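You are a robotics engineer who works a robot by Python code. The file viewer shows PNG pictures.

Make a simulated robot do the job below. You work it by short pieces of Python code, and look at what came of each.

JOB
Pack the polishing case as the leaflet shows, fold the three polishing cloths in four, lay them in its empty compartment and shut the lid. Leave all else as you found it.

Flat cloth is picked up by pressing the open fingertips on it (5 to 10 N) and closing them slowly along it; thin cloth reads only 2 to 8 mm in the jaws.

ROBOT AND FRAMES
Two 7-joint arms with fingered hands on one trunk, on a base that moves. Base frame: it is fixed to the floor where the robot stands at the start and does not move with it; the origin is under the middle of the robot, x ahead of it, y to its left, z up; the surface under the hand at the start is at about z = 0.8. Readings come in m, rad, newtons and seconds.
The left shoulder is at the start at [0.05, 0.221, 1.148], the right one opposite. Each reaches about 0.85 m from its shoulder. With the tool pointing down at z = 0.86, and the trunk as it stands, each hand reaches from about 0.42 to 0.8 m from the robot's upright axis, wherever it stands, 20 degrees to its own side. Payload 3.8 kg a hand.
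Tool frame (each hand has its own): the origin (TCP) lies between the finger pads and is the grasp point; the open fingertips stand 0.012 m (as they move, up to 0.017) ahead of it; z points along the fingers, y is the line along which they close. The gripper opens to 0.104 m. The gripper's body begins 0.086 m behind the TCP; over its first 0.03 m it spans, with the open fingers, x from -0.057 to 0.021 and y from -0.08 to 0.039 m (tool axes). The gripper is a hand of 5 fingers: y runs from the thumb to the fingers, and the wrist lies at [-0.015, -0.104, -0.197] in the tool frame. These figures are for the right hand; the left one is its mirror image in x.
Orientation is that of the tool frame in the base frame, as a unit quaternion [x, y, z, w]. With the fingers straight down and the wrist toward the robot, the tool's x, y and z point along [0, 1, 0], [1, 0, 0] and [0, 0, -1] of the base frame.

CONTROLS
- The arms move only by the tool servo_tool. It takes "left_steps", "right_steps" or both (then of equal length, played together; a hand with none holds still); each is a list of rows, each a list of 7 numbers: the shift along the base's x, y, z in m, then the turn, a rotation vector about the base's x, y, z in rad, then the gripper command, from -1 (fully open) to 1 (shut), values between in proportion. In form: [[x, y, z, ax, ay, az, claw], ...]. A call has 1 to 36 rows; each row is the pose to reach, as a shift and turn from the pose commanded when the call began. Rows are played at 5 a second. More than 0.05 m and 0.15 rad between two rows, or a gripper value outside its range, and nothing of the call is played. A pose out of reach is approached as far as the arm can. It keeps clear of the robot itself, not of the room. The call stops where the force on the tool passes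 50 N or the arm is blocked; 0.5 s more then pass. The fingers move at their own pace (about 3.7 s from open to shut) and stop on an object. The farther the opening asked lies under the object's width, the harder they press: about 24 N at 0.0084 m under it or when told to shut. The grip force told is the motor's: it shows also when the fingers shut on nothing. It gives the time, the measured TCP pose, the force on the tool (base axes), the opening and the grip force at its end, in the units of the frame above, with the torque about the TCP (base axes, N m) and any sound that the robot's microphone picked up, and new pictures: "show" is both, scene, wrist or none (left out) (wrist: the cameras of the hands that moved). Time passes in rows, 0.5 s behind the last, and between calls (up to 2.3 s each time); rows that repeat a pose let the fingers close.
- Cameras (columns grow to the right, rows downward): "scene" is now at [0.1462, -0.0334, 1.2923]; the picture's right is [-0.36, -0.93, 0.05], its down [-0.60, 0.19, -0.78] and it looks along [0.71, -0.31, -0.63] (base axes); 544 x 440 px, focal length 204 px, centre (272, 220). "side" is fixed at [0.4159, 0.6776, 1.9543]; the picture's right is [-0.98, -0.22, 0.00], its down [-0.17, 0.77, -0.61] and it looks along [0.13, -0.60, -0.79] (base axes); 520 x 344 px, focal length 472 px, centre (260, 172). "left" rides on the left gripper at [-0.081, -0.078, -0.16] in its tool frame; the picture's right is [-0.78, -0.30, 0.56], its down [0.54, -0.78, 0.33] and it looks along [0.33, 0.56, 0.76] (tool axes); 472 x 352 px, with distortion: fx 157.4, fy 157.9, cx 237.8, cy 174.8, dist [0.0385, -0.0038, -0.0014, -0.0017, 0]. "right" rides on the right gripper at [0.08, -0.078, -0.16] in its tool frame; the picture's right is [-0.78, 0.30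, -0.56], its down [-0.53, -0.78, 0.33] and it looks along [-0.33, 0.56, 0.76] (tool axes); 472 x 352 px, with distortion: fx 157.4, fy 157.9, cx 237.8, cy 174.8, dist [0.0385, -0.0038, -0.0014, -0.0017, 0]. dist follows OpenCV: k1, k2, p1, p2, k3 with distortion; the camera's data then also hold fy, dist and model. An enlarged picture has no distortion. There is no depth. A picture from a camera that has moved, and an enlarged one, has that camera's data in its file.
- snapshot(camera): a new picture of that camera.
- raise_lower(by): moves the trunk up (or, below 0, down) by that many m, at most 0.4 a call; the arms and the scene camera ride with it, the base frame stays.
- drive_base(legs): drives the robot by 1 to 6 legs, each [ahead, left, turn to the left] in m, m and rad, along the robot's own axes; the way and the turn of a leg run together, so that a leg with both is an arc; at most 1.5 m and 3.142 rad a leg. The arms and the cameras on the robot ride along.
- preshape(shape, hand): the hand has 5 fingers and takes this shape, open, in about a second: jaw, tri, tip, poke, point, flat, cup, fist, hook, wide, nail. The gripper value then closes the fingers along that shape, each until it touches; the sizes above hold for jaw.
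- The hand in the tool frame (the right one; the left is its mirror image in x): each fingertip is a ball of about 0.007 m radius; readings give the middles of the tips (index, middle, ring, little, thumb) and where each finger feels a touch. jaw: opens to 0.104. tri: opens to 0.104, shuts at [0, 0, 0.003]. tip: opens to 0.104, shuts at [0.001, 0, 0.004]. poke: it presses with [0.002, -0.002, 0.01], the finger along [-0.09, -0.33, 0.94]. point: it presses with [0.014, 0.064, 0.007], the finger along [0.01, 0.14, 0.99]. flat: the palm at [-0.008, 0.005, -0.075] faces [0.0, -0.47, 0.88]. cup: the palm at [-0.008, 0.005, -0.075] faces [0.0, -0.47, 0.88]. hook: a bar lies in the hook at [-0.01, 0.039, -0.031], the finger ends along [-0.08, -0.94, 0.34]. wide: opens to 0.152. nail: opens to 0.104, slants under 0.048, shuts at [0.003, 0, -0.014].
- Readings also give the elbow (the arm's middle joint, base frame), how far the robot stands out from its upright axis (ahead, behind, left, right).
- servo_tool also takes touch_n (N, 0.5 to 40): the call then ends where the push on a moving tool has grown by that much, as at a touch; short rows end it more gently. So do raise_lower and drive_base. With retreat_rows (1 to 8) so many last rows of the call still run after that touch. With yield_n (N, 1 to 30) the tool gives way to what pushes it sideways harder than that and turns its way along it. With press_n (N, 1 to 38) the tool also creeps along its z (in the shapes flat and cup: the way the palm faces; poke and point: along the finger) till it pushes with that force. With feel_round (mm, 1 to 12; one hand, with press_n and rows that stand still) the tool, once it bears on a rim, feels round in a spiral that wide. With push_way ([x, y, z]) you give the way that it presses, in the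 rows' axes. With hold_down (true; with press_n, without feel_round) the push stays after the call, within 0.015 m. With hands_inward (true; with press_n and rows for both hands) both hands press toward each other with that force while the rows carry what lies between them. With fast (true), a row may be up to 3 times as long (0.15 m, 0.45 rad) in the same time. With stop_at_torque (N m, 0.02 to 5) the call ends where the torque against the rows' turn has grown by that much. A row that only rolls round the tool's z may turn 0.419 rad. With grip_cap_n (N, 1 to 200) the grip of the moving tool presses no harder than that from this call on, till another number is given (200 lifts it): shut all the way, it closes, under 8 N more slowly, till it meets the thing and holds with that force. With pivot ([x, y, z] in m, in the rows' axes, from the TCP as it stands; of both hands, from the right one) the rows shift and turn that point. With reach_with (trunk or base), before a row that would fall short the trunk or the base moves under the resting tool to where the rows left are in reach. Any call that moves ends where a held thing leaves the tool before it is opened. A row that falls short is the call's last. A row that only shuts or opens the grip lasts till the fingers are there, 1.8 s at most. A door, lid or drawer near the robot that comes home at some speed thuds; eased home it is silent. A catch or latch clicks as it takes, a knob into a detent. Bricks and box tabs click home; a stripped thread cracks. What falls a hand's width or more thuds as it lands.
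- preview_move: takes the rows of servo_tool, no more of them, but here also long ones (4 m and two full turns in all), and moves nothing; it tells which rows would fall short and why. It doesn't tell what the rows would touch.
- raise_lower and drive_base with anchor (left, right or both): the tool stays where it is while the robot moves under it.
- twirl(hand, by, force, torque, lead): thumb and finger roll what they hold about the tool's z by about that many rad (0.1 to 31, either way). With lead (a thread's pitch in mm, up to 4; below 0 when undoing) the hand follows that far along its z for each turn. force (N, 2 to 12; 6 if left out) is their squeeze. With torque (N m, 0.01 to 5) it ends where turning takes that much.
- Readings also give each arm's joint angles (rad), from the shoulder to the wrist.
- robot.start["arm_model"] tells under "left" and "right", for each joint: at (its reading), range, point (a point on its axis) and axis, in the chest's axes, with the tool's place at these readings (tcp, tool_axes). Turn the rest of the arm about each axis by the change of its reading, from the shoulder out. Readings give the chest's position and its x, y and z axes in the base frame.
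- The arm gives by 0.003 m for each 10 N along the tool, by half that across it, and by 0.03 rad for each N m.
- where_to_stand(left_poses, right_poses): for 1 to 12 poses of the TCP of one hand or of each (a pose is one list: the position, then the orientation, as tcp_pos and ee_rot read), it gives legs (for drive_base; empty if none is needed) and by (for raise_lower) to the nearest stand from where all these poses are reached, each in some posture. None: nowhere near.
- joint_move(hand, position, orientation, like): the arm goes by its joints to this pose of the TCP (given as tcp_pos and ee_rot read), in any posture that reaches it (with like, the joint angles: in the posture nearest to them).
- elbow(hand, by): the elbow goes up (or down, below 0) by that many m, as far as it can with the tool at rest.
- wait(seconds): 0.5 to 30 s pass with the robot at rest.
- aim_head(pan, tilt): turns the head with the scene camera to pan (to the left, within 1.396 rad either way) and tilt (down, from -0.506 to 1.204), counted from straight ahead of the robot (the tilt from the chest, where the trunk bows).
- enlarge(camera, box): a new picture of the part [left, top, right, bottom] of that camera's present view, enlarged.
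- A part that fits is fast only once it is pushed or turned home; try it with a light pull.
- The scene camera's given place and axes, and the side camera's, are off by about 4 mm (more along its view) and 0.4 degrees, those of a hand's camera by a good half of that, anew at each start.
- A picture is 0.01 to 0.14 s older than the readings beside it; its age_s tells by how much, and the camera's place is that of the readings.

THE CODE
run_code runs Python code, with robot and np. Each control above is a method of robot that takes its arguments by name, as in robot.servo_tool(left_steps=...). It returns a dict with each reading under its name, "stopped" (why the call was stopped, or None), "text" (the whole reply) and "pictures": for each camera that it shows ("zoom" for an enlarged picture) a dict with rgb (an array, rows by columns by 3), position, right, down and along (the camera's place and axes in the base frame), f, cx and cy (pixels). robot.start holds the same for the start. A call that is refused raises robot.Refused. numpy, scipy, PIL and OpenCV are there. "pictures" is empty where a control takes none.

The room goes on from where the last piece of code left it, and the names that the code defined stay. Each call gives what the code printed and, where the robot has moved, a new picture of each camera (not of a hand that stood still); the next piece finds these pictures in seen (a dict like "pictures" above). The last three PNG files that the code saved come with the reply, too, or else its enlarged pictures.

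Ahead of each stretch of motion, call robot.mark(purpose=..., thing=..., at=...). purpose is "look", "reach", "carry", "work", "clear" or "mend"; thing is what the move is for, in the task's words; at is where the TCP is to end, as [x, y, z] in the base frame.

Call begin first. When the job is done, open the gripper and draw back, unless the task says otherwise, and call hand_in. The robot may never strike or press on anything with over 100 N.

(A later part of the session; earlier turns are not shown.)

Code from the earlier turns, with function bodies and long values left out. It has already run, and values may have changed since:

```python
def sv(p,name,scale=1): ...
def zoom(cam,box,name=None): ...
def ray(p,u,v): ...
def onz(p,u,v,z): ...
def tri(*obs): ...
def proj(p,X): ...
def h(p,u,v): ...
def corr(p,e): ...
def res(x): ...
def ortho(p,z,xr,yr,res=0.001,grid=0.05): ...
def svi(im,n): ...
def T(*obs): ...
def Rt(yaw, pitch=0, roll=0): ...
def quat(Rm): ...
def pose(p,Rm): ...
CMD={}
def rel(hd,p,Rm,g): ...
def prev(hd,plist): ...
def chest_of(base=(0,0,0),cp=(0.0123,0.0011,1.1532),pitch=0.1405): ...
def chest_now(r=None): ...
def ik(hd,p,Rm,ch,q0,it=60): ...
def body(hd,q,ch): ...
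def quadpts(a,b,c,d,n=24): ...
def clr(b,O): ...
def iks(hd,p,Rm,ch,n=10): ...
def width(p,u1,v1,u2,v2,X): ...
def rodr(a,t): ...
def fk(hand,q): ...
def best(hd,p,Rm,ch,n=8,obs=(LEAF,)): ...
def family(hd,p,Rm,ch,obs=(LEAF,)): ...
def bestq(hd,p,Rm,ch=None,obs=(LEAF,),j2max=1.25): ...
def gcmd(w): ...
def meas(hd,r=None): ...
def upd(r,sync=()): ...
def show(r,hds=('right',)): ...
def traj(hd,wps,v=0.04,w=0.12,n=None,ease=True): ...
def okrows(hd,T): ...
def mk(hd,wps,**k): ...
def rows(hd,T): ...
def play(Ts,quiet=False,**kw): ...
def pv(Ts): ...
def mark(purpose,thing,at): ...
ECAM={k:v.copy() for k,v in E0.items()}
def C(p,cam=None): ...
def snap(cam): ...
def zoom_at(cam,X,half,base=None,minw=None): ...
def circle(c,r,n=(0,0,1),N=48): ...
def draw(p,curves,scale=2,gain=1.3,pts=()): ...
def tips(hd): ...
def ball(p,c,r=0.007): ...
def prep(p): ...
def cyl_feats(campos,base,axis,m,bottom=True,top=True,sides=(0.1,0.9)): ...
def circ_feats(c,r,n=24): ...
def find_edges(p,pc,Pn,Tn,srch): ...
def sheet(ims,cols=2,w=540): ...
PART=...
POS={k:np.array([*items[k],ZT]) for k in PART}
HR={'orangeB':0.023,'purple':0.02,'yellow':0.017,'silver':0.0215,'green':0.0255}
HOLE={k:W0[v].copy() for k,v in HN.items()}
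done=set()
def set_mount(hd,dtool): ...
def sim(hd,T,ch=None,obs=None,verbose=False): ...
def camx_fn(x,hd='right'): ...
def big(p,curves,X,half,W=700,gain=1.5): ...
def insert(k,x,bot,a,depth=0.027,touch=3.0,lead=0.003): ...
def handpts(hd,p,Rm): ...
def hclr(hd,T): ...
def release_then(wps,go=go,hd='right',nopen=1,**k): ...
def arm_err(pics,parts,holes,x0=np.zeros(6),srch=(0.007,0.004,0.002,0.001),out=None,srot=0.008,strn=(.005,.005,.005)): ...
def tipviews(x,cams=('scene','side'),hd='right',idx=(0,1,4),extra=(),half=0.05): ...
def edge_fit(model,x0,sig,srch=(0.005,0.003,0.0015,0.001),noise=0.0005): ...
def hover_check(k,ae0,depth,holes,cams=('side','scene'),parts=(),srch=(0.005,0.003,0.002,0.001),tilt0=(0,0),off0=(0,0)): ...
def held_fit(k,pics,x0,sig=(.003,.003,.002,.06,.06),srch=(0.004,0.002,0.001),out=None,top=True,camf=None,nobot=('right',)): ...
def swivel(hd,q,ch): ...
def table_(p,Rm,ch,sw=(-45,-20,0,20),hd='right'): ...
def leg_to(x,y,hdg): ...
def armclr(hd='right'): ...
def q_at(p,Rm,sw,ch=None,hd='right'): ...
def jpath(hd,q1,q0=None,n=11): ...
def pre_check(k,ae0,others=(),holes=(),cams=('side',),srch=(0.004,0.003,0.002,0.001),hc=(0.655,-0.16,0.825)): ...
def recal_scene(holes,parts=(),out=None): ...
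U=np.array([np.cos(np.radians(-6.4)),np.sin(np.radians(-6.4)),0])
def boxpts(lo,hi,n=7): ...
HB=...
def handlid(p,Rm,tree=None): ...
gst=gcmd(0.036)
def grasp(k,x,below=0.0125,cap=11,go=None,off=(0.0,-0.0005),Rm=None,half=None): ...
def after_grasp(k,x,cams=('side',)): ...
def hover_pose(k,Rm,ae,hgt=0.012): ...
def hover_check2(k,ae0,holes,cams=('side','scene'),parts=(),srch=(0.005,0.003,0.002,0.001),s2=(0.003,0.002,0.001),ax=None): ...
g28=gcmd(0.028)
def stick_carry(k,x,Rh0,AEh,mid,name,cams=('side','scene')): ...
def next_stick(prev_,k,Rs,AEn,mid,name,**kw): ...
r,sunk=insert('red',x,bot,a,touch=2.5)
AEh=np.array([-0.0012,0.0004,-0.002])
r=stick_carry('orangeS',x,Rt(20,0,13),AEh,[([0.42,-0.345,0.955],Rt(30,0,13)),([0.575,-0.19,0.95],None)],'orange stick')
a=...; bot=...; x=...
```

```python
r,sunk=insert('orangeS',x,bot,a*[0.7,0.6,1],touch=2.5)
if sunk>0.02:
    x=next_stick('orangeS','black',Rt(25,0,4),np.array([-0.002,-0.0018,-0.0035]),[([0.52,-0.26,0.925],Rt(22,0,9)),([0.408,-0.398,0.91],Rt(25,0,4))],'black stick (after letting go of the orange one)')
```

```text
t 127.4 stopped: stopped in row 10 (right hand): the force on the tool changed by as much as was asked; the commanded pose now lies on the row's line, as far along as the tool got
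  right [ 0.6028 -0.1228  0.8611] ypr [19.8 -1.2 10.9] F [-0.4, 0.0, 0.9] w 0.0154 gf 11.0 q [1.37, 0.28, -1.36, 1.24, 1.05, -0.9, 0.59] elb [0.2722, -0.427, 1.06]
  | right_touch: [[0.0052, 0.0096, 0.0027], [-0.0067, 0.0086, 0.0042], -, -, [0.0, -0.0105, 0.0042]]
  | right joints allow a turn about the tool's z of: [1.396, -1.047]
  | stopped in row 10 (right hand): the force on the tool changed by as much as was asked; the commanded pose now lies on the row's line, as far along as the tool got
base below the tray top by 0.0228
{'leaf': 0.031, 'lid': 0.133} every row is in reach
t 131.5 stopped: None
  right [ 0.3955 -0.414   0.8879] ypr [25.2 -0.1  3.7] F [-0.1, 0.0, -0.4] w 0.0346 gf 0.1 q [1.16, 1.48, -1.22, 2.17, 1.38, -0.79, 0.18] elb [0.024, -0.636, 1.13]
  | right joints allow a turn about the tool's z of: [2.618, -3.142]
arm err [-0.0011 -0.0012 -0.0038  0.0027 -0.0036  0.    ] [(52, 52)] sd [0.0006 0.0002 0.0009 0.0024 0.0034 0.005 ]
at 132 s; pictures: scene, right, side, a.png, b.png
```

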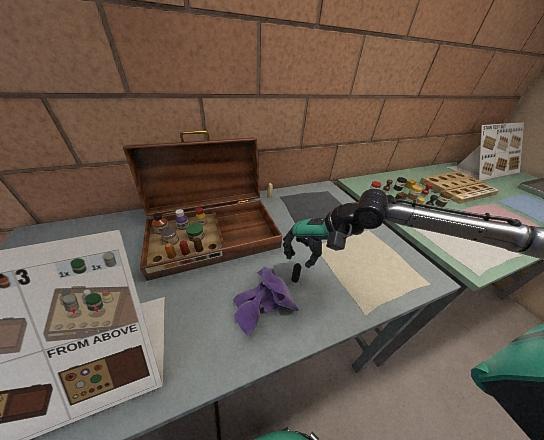

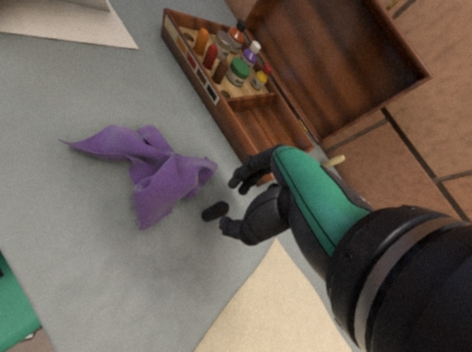

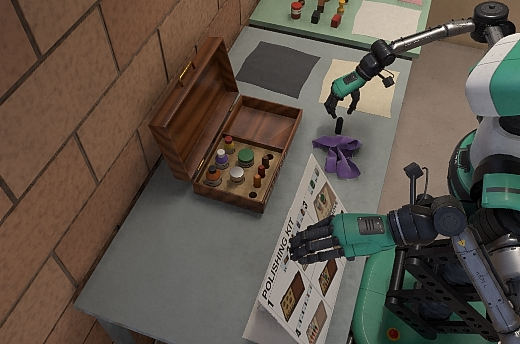

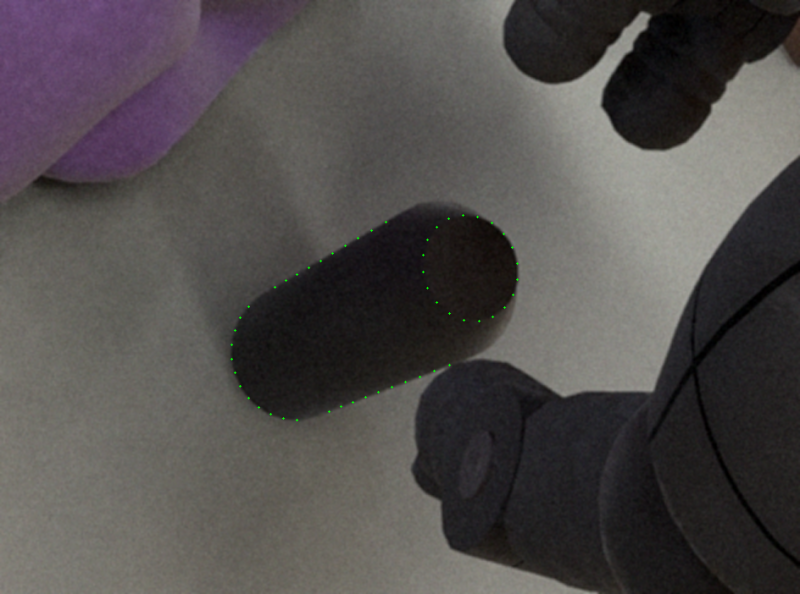

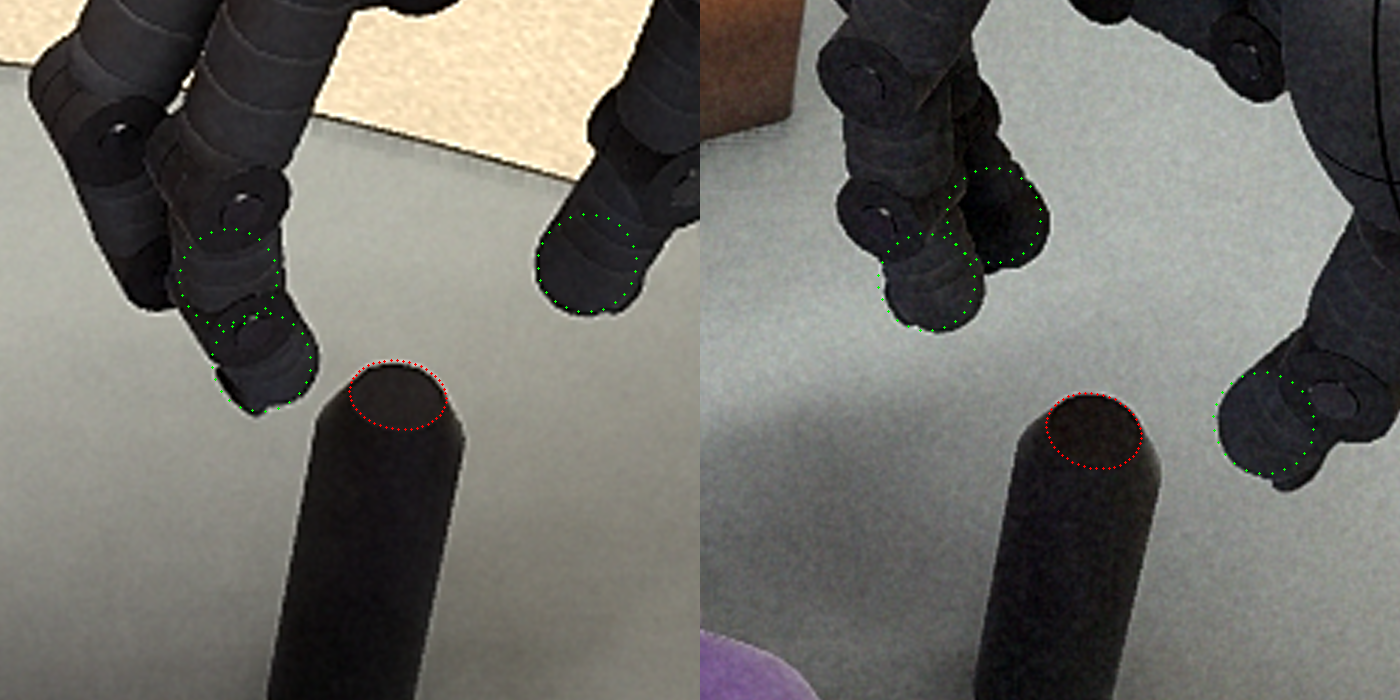

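```python
AEh=np.array([-0.0015,0.0,-0.0025])
r=stick_carry('black',x,Rt(15,0,4),AEh,[([0.50,-0.32,0.945],None)],'black stick')
if r: x,a,bot=hover_check2('black',AEh,['cream'],parts=['silver','brown','red','orangeS'])
```

```text
t 134.3 stopped: None
  right [ 0.3957 -0.4145  0.8536] ypr [25.2 -0.1  3.7] F [-0.2, -0.3, 0.5] w 0.0116 gf 8.5 q [1.1, 1.45, -1.25, 2.13, 1.31, -0.72, 0.19] elb [0.0289, -0.6351, 1.1221]
  | right_touch: [[0.0056, 0.0088, 0.0043], [-0.0051, 0.0093, 0.0041], -, -, [0.0, -0.0116, 0.0027]]
  | right joints allow a turn about the tool's z of: [2.618, -3.142]
[[0.0097, 0.012, 0.0031], [-0.0076, 0.0146, 0.0048]] [-0.0009, -0.0163, 0.0033]
moved [-0.0005 -0.0003 -0.0002] tilt [-1.1  0.6] [(40, 51), (47, 51), (28, 32)] {'top': array([ 0.0007, -0.0015, -0.0088]), 'axis': array([ 0.0827, -0.0106, -0.9965])}
{'leaf': 0.093, 'lid': 0.139} every row is in reach
t 137.2 stopped: None
  right [ 0.5911 -0.2344  0.8955] ypr [15.2  0.7  4.5] F [-0.1, -0.1, -0.2] w 0.0122 gf 11.5 q [1.4, 0.54, -1.31, 1.46, 1.03, -1.06, 0.59] elb [0.245, -0.4971, 1.0771]
  | right_touch: [[0.0059, 0.0092, 0.0038], [-0.0058, 0.0095, 0.0034], -, -, [-0.0003, -0.0109, 0.0031]]
  | right joints allow a turn about the tool's z of: [1.92, -1.396]
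swivel -15 leaf 0.092 lid 0.140
arm err [-0.0024 -0.0002 -0.0026  0.0132 -0.0078 -0.007 ] [(141, 183)]
top in tool [ 0.0003 -0.0007 -0.0084] tilt deg [0.  0.5] [(30, 37), (37, 50), (26, 32)] sd [0.0001 0.0001 0.0002 0.003  0.0028] 
bottom - hole [ 0.0003 -0.0008  0.0111]
at 137 s; pictures: scene, right, side, c.png, a.png, b.png
```

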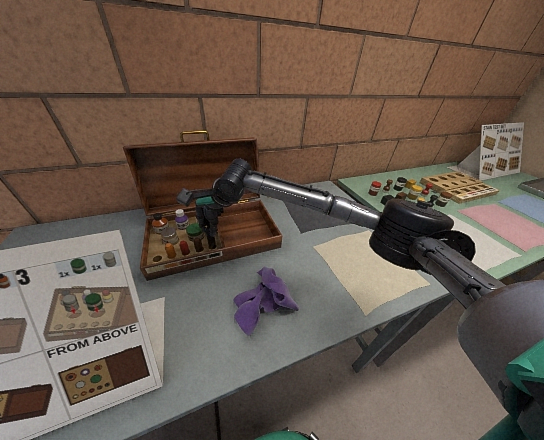

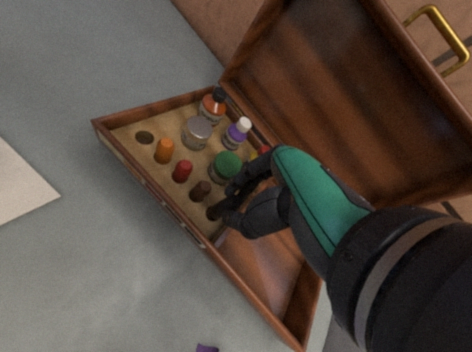

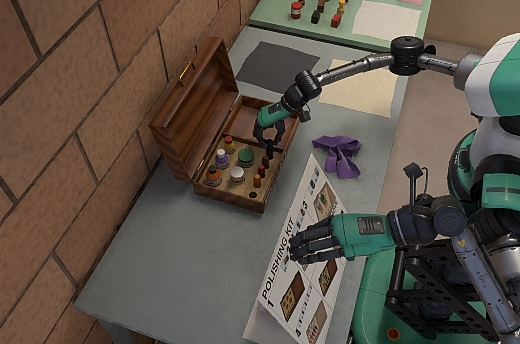

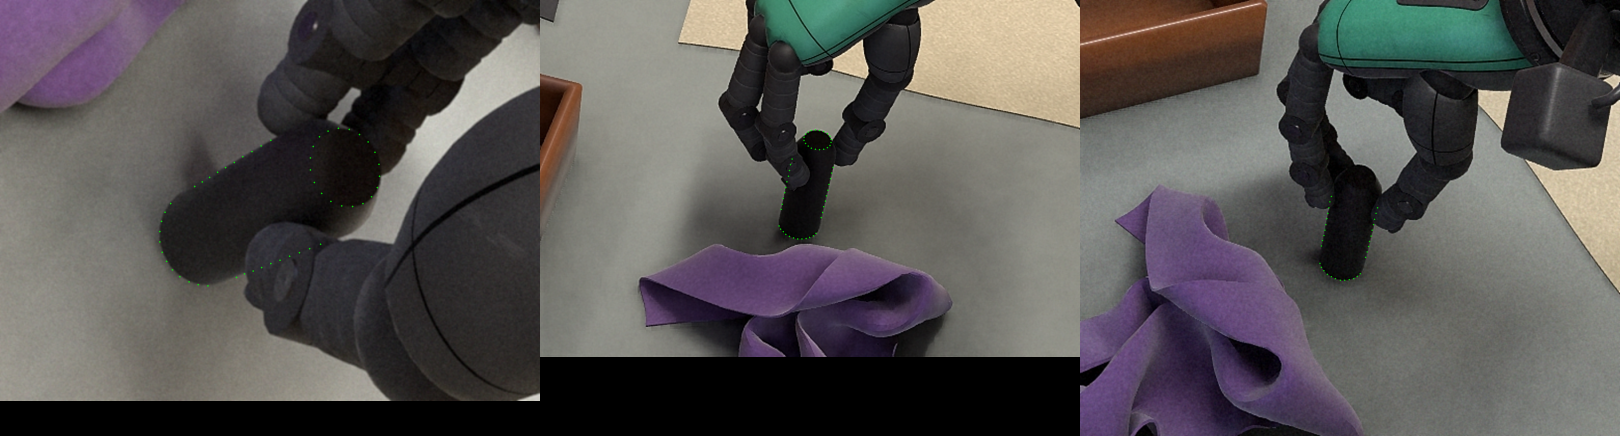

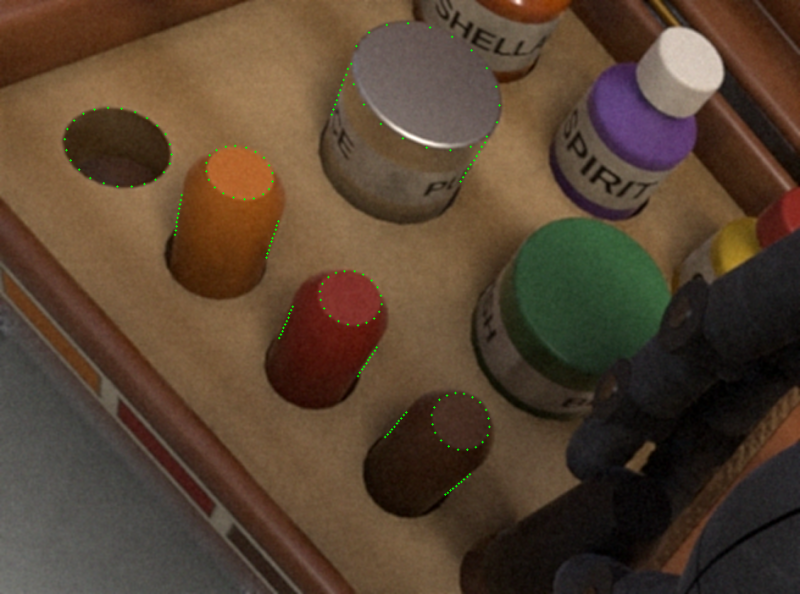

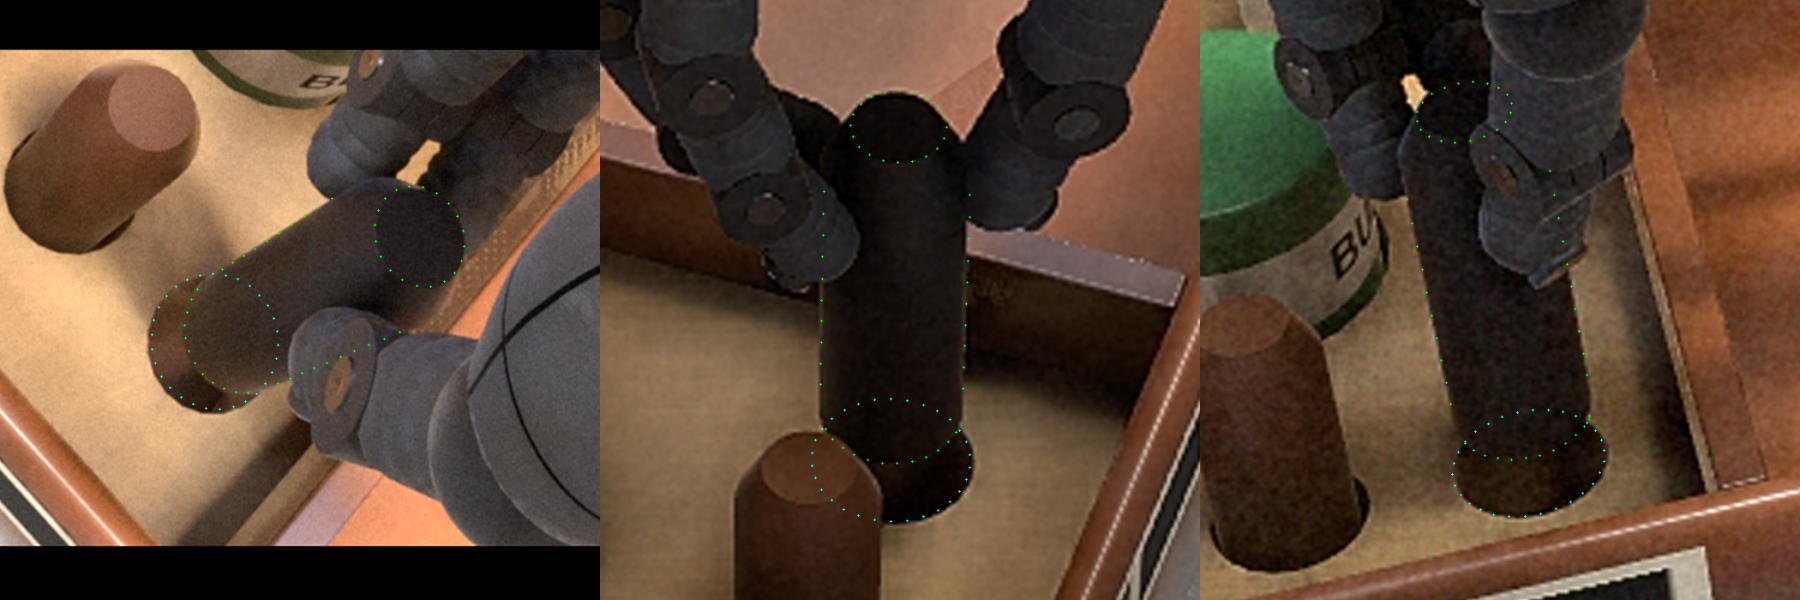

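```python
r,sunk=insert('black',x,bot,a,touch=2.5)
print('leg foot',onz(C(seen['scene'],'scene'),357,371,0.0),onz(C(seen['scene'],'scene'),378,361,0.0))
for base in[(-0.03,-0.33,35),(-0.03,-0.36,30),(-0.025,-0.38,38)]:
    ch=chest_of(base);print(base)
    for nm,p,Rm in [('cream',[0.8135,-0.55,0.853],Rt(0,2,15)),('cream',[0.8135,-0.55,0.853],Rt(-8,2,15)),('s1',HOLE['cream']+[0,0,0.035],Rt(15,2,15)),('s1',HOLE['cream']+[0,0,0.035],Rt(5,2,15)),('s1',HOLE['cream']+[0,0,0.07],Rt(15,2,15))]:
        print('  ',nm,table_(p,Rm,ch),handlid(np.array(p),Rm))
zw=zoom('scene',[255,165,345,215]); zw['cam']='scene'; sv(zw,'a.png',2)
```

```text
t 140.0 stopped: stopped in row 10 (right hand): the force on the tool changed by as much as was asked; the commanded pose now lies on the row's line, as far along as the tool got
  right [ 0.5906 -0.2341  0.8613] ypr [15.2  0.3  4.9] F [-0.1, 0.2, 1.1] w 0.0119 gf 11.0 q [1.34, 0.53, -1.32, 1.44, 0.99, -0.99, 0.59] elb [0.24, -0.4949, 1.0612]
  | right_touch: [[0.0066, 0.0086, 0.0046], [-0.0068, 0.009, 0.0042], -, -, [-0.0003, -0.0109, 0.0032]]
  | right joints allow a turn about the tool's z of: [1.745, -1.222]
  | stopped in row 10 (right hand): the force on the tool changed by as much as was asked; the commanded pose now lies on the row's line, as far along as the tool got
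base below the tray top by 0.0231
leg foot [ 0.1917 -0.7962  0.    ] [ 0.1719 -0.9374  0.    ]
(-0.03, -0.33, 35)
   cream -45: c0.450 m0.80 | -20: c0.459 m0.80 | 0: c0.461 m0.80 | 20: c0.461 m0.67 0.038
   cream -45: c0.451 m0.91 | -20: c0.461 m0.91 | 0: c0.462 m0.91 | 20: c0.462 m0.66 0.027
   s1 -45: c0.029 m0.75 | -20: c0.029 m0.89 | 0: c0.029 m0.99 | 20: c0.029 m0.50 0.123
   s1 -45: c0.031 m0.66 | -20: c0.031 m0.78 | 0: c0.031 m0.91 | 20: c0.031 m0.54 0.129
   s1 -45: c0.035 m0.67 | -20: c0.035 m0.83 | 0: c0.035 m0.98 | 20: c0.035 m0.49 0.135
(-0.03, -0.36, 30)
   cream -45: c0.482 m0.75 | -20: c0.482 m0.75 | 0: c0.482 m0.75 | 20: c0.482 m0.66 0.038
   cream -45: c0.475 m0.85 | -20: c0.475 m0.85 | 0: c0.475 m0.85 | 20: c0.475 m0.64 0.027
   s1 -45: c0.029 m0.70 | -20: c0.029 m0.85 | 0: c0.029 m0.88 | 20: c0.029 m0.57 0.123
   s1 -45: c0.031 m0.66 | -20: c0.031 m0.80 | 0: c0.031 m0.83 | 20: c0.031 m0.56 0.129
   s1 -45: c0.035 m0.72 | -20: c0.035 m0.86 | 0: c0.035 m0.89 | 20: c0.035 m0.60 0.135
(-0.025, -0.38, 38)
   cream -45: c0.482 m0.98 | -20: c0.482 m0.98 | 0: c0.482 m0.98 | 20: c0.482 m0.57 0.038
   cream -45: c0.475 m0.99 | -20: c0.475 m1.06 | 0: c0.475 m1.06 | 20: c0.475 m0.53 0.027
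   s1 -45: c0.029 m0.76 | -20: c0.029 m0.88 | 0: c0.029 m0.99 | 20: c0.029 m0.56 0.123
   s1 -45: c0.031 m0.66 | -20: c0.031 m0.77 | 0: c0.031 m0.90 | 20: c0.031 m0.58 0.129
   s1 -45: c0.035 m0.69 | -20: c0.035 m0.83 | 0: c0.035 m0.97 | 20: c0.035 m0.54 0.135
at 140 s; pictures: scene, right, side, a.png
```

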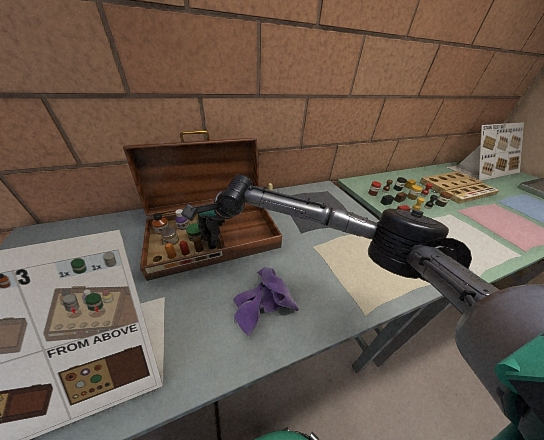

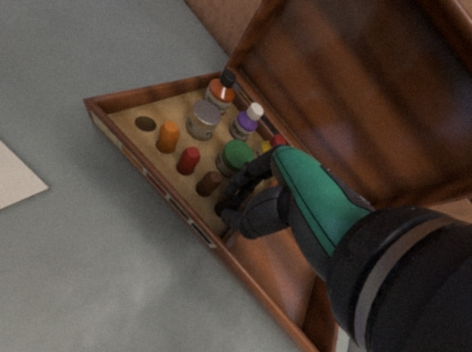

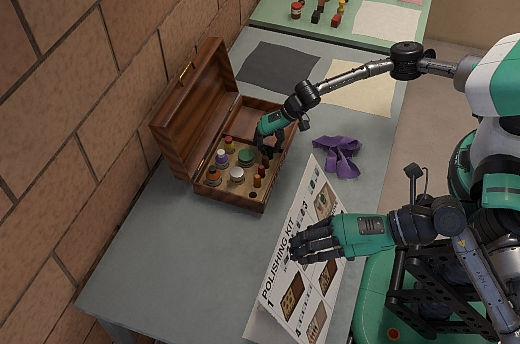

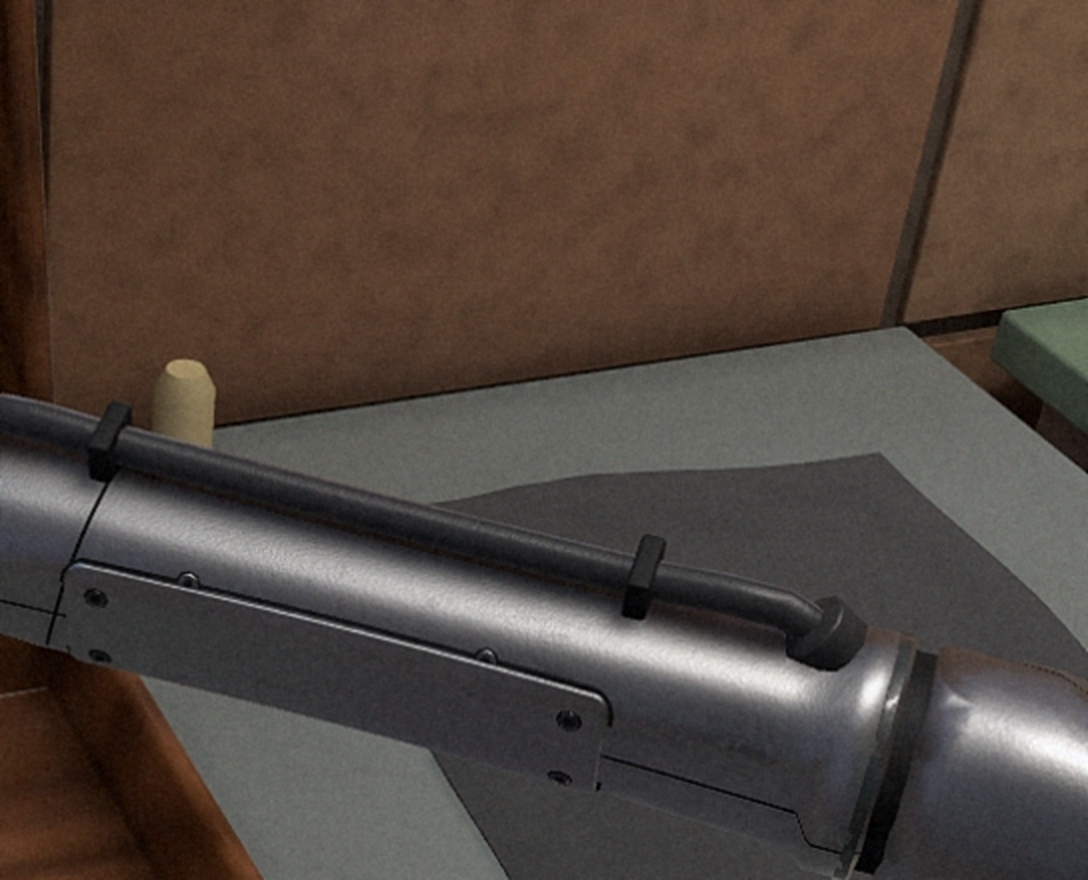

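```python
done.add('black'); POS['black']=HOLE['black']-[0,0,0.0235]
p0,Rc,_=CMD['right']
T_=release_then([(p0+[0,0,0.04],Rc,g28),([0.625,-0.36,0.94],Rt(8,0,12),gst)],go=g28)
print(hclr('right',T_),pv({'right':T_}))
mark('reach','cream stick (after letting go of the black one)',[0.8135,-0.55,0.853])
r=play({'right':T_})
lg=leg_to(-0.03,-0.35,33); print(lg)
r=upd(robot.drive_base(legs=[lg],anchor='right'),sync=('left','right')); show(r,('right','left')); print(r['robot x, y, heading'],r['chest position'],armclr())
```

```text
{'leaf': 0.09, 'lid': 0.101} every row is in reach
t 143.1 stopped: None
  right [ 0.6247 -0.3607  0.9399] ypr [ 7.9  0.1 12.1] F [-0.3, 0.0, -0.3] w 0.0356 gf 0.0 q [1.4, 0.69, -1.14, 1.29, 1.28, -1.05, 0.35] elb [0.2193, -0.5348, 1.089]
  | right joints allow a turn about the tool's z of: [1.745, -1.047]
[-0.06824174391291593, -0.22837485462492177, 0.6919586531581288]
t 149.4 stopped: None
  right [ 0.626  -0.3589  0.9397] ypr [ 8.7  0.  12.4] F [0.0, -0.2, -0.3] w 0.0356 gf 0.0 q [1.21, 1.39, -1.08, 1.91, 1.04, -1.08, 1.12] elb [0.352, -0.7069, 1.1251]
  left [0.0441 0.1978 1.1996] ypr [ 53.4 -24.9   0.2] F [0.2, 0.4, -0.6] w 0.1037 gf 0.2 q [2.0, 1.95, -1.05, 2.4, 1.32, -1.4, 0.75] elb [-0.338, 0.0419, 1.1409]
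[-0.0331, -0.3566, 0.587] [-0.0229, -0.3515, 1.1553] swivel -4 leaf 0.240 lid 0.103
at 149 s; pictures: scene, right, left, side
```

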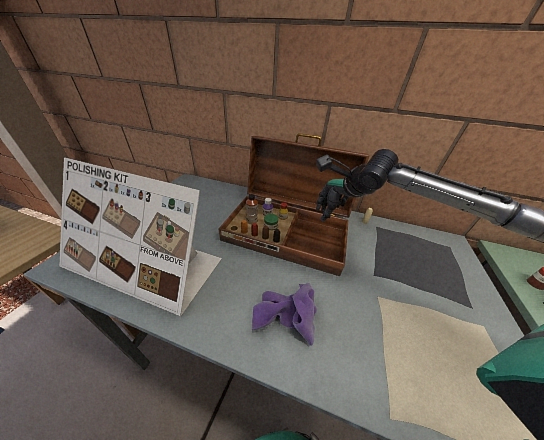

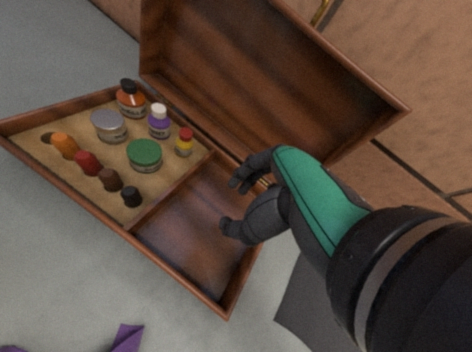

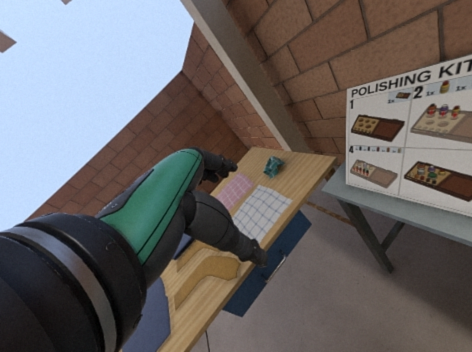

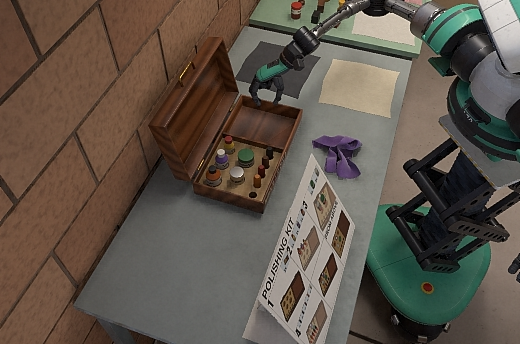

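```python
def recal_scene(holes,parts=(),out=None,centre=(0.65,-0.17,0.84),sg=(.002,.004)):
    b=snap('scene'); ps=[zoom_at('scene',centre,0.11,b)]+[zoom_at('scene',POS[k]+[0,0,0.03],0.05,b) for k in parts if k not in done]
    def model(e):
        o=[]
        for p in ps:
            pc=corr(p,e); F=[cyl_feats(pc['position'],POS[k],(0,0,1),PART[k],bottom=k not in done,sides=(0.1,0.9) if k not in done else (0.55,0.9)) for k in parts]+[circ_feats(HOLE[k],HR[k]) for k in holes]
            o.append((p,pc,np.vstack([f[0] for f in F]),np.vstack([f[1] for f in F])))
        return o
    e,q,sd=edge_fit(model,ECAM['scene'],[sg[0]]*3+[sg[1]]*3,srch=(0.005,0.003,0.0015,0.001)); print('scene cam',e-ECAM['scene'],q)
    ECAM['scene']=e
    if out: svi(sheet([draw({**pc,'cam':'none'},[(Pn,(0,255,0))],2) for p,pc,Pn,Tn in model(e)],min(2,len(ps)),800),out)
recal_scene(['cream'],parts=['red','black','orangeS','brown','green','silver','purple','yellow'],out='c.png')
k='cream'; zc2=zoom_at('scene',POS[k]+[0,0,0.03],0.05)
y,q,sd=edge_fit(lambda x:[(zc2,C(zc2),*cyl_feats(C(zc2)['position'],x,(0,0,1),PART[k]))],POS[k],[.003,.003,0.0003],srch=(0.004,0.002,0.001)); print(y,q,POS[k])
AEn=np.array([-0.001,0.0,-0.004]); Rs=Rt(-3,2,15); tgt=POS[k]+[0,0,PART[k]['h']-0.009]-AEn
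T_=mk('right',[([0.72,-0.53,0.93],Rt(0,2,15),gst),(tgt+[-0.012,-0.002,0.045],Rs,gst),(tgt+[-0.004,0,0.035],Rs,gst)])
print([handlid(p,Rm) for p,Rm,g in T_],pv({'right':T_+[(tgt,Rs,gst)]}), max((p+HB@Rm.T)@U for p,Rm,g in T_[-1:]).max(), np.array([0.873,-0.55,0])@U)
```

```text
scene cam [ 0.      0.0003 -0.0019  0.0003 -0.0051  0.0009] [(253, 338)]
[ 0.8125 -0.5499  0.7931] [(49, 52)] [ 0.8135 -0.5501  0.793 ]
[np.float64(0.093), np.float64(0.078), np.float64(0.057), np.float64(0.043), np.float64(0.032), np.float64(0.041), np.float64(0.051), np.float64(0.059), np.float64(0.051), np.float64(0.042)] every row is in reach 0.915808325365274 0.9288673061406797
at 149 s; pictures: scene, side, c.png
```

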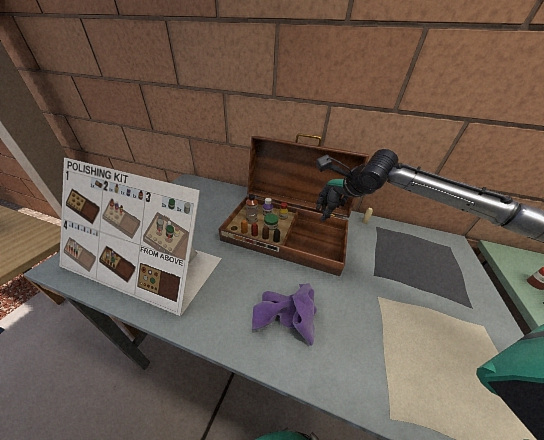

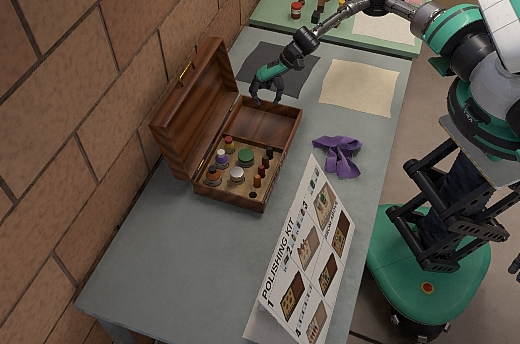

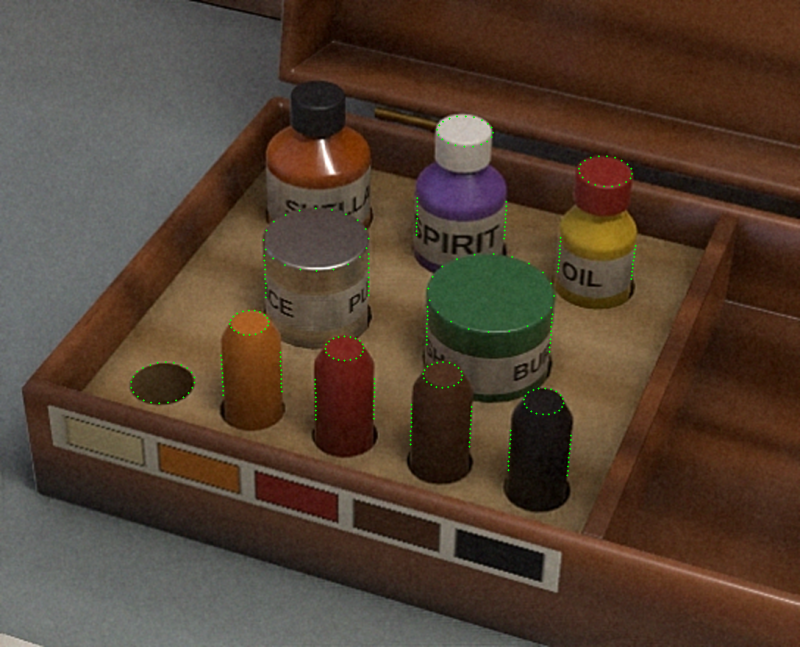

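```python
POS['cream']=np.array([0.813,-0.55,0.7931]); PART['cream'].update(h=0.0652,rt=0.007,r=0.0109)
mark('reach','cream stick',tgt)
r=play({'right':T_})
x=pre_check('cream',AEn,cams=('scene',))
```

```text
t 151.8 stopped: None
  right [ 0.8106 -0.5505  0.8889] ypr [-3.1 -1.9 15.3] F [0.0, -0.4, 0.2] w 0.0356 gf 0.1 q [1.17, 1.22, -1.02, 0.96, 1.4, -0.78, 0.42] elb [0.374, -0.6729, 1.1]
  | right joints allow a turn about the tool's z of: [1.047, -0.524]
arm err [-0.0022  0.0001 -0.0047  0.0034 -0.0031  0.    ] [(42, 49)] sd [0.0006 0.0003 0.0011 0.0029 0.0035 0.005 ]
at 152 s; pictures: scene, right, side, a.png, b.png
```

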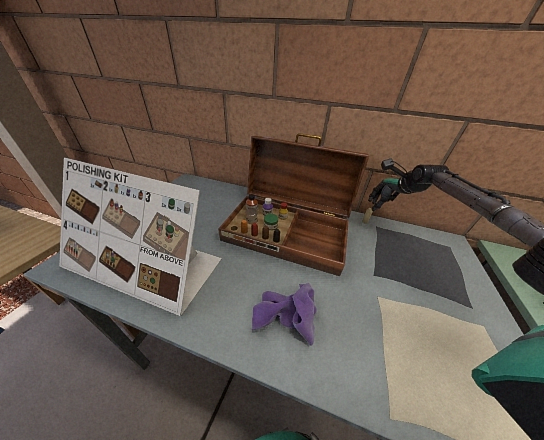

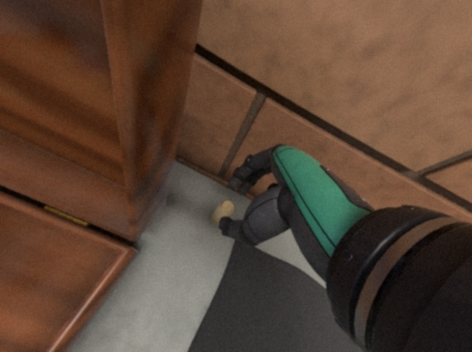

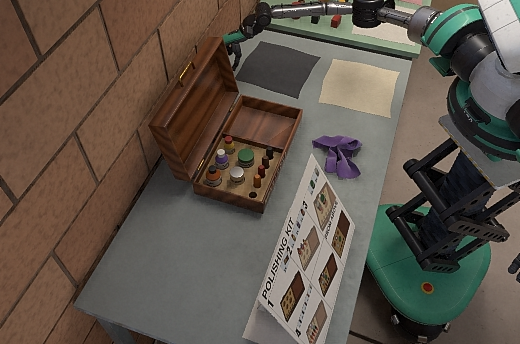

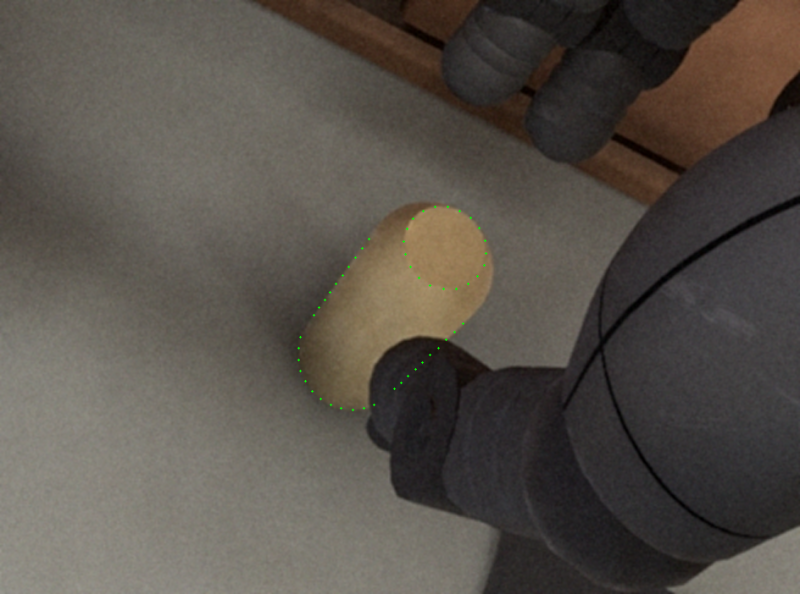

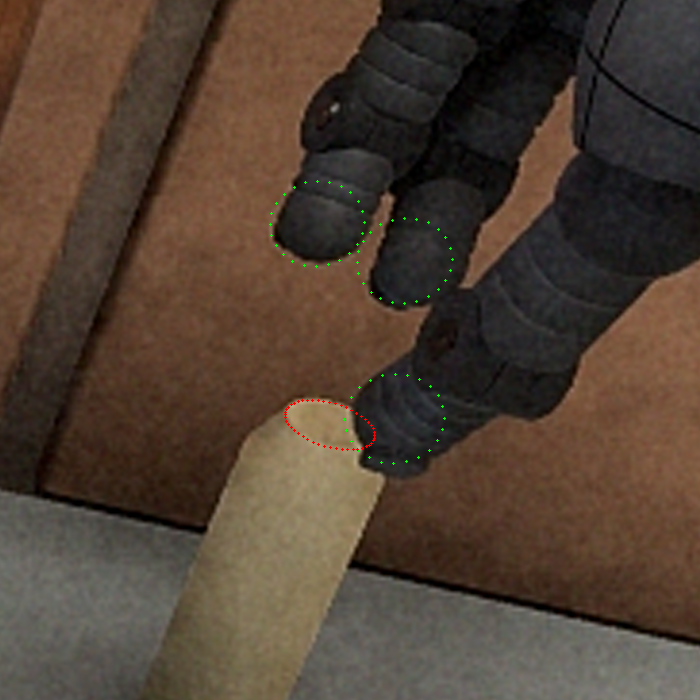

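```python
k='cream'
r=grasp(k,x,below=0.013,off=(0,-0.001)); after_grasp(k,x,cams=('scene',))
AEh=np.array([-0.0015,0.001,-0.0025]); hov,Rh=hover_pose(k,Rt(14,1,15),AEh); p0,Rc,_=CMD['right']
T_=mk('right',[(p0+[-0.012,0,0.045],Rc,1),([0.70,-0.52,0.94],Rt(2,2,15),1),([0.62,-0.30,0.955],Rh,1),(hov+[0,-0.02,0.055],Rh,1),(hov+[0,0,0.025],Rh,1),(hov,Rh,1)])
t=pv({'right':T_}); print(hclr('right',T_),min(handlid(p,Rm) for p,Rm,g in T_),t); print(np.array([t_[0] for t_ in T_])[-7:])
```

```text
t 154.5 stopped: None
  right [ 0.8158 -0.5507  0.854 ] ypr [-3.1 -1.9 15.2] F [-0.1, 0.0, -0.2] w 0.0159 gf 7.7 q [1.16, 1.17, -1.08, 0.86, 1.46, -0.7, 0.36] elb [0.38, -0.6589, 1.0899]
  | right_touch: [[0.0074, 0.01, 0.0024], [-0.0074, 0.0088, 0.0039], -, -, [0.002, -0.0109, 0.0029]]
  | right joints allow a turn about the tool's z of: [1.047, -0.524]
[[0.0096, 0.014, 0.0047], [-0.0094, 0.0135, 0.0044]] [0.0005, -0.0163, 0.0027]
moved [-0.0006  0.0004  0.0009] tilt [ 0.6 -0.7] [(46, 52), (25, 32)] {'top': array([ 0.0035, -0.001 , -0.0094]), 'axis': array([ 0.25  ,  0.0433, -0.9673])}
{'leaf': 0.036, 'lid': 0.038} 0.037 every row is in reach
[[ 0.6131 -0.2178  0.9544]
 [ 0.6108 -0.1795  0.9536]
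 [ 0.6092 -0.1442  0.9524]
 [ 0.6084 -0.1142  0.9506]
 [ 0.6083 -0.0894  0.9341]
 [ 0.6083 -0.0852  0.9076]
 [ 0.6083 -0.0852  0.8948]]
at 155 s; pictures: scene, right, side, c.png
```

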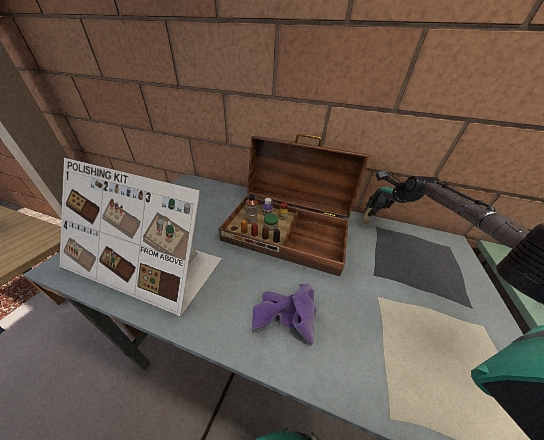

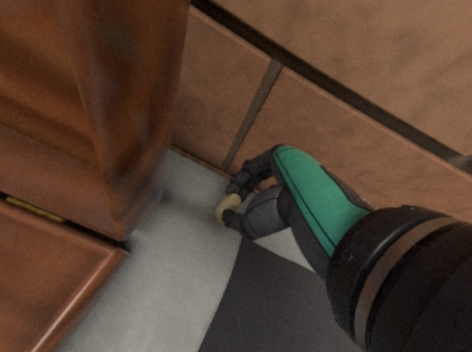

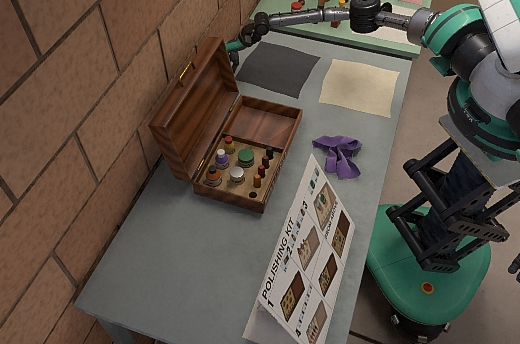

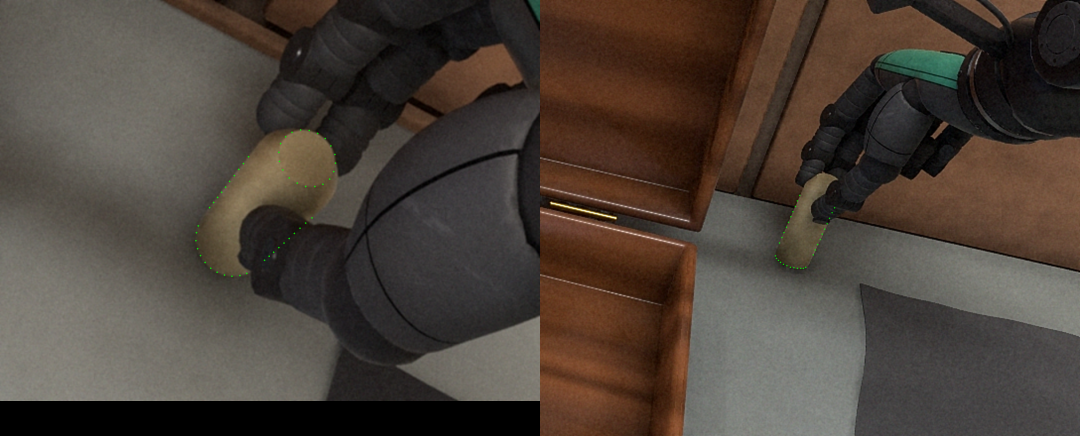

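```python
mark('carry','cream stick',HOLE[k]+[0,0,0.035])
r=play({'right':T_}); print(armclr())
x,a,bot=hover_check2('cream',AEh,['cream'],parts=['brown','red','black','orangeS'])
```

```text
t 159.0 stopped: None
  right [ 0.6081 -0.0847  0.8948] ypr [13.9 -2.5 14.3] F [0.1, 0.2, -0.2] w 0.0151 gf 10.6 q [1.32, 0.56, -1.2, 1.38, 0.68, -1.16, 1.26] elb [0.411, -0.486, 1.06]
  | right_touch: [[0.0069, 0.0104, 0.0029], [-0.0061, 0.0088, 0.005], -, -, [0.0006, -0.0111, 0.0036]]
  | right joints allow a turn about the tool's z of: [1.222, -1.745]
swivel -19 leaf 0.035 lid 0.138
arm err [-0.0016  0.0013 -0.0023  0.0106 -0.0049 -0.0057] [(136, 177)]
top in tool [ 0.0027  0.0004 -0.007 ] tilt deg [ 0.5 -0.5] [(34, 38), (46, 51), (29, 32)] sd [0.0001 0.0001 0.0001 0.0027 0.0025] 
bottom - hole [0.0006 0.0015 0.0097]
at 159 s; pictures: scene, right, side, a.png, b.png
```

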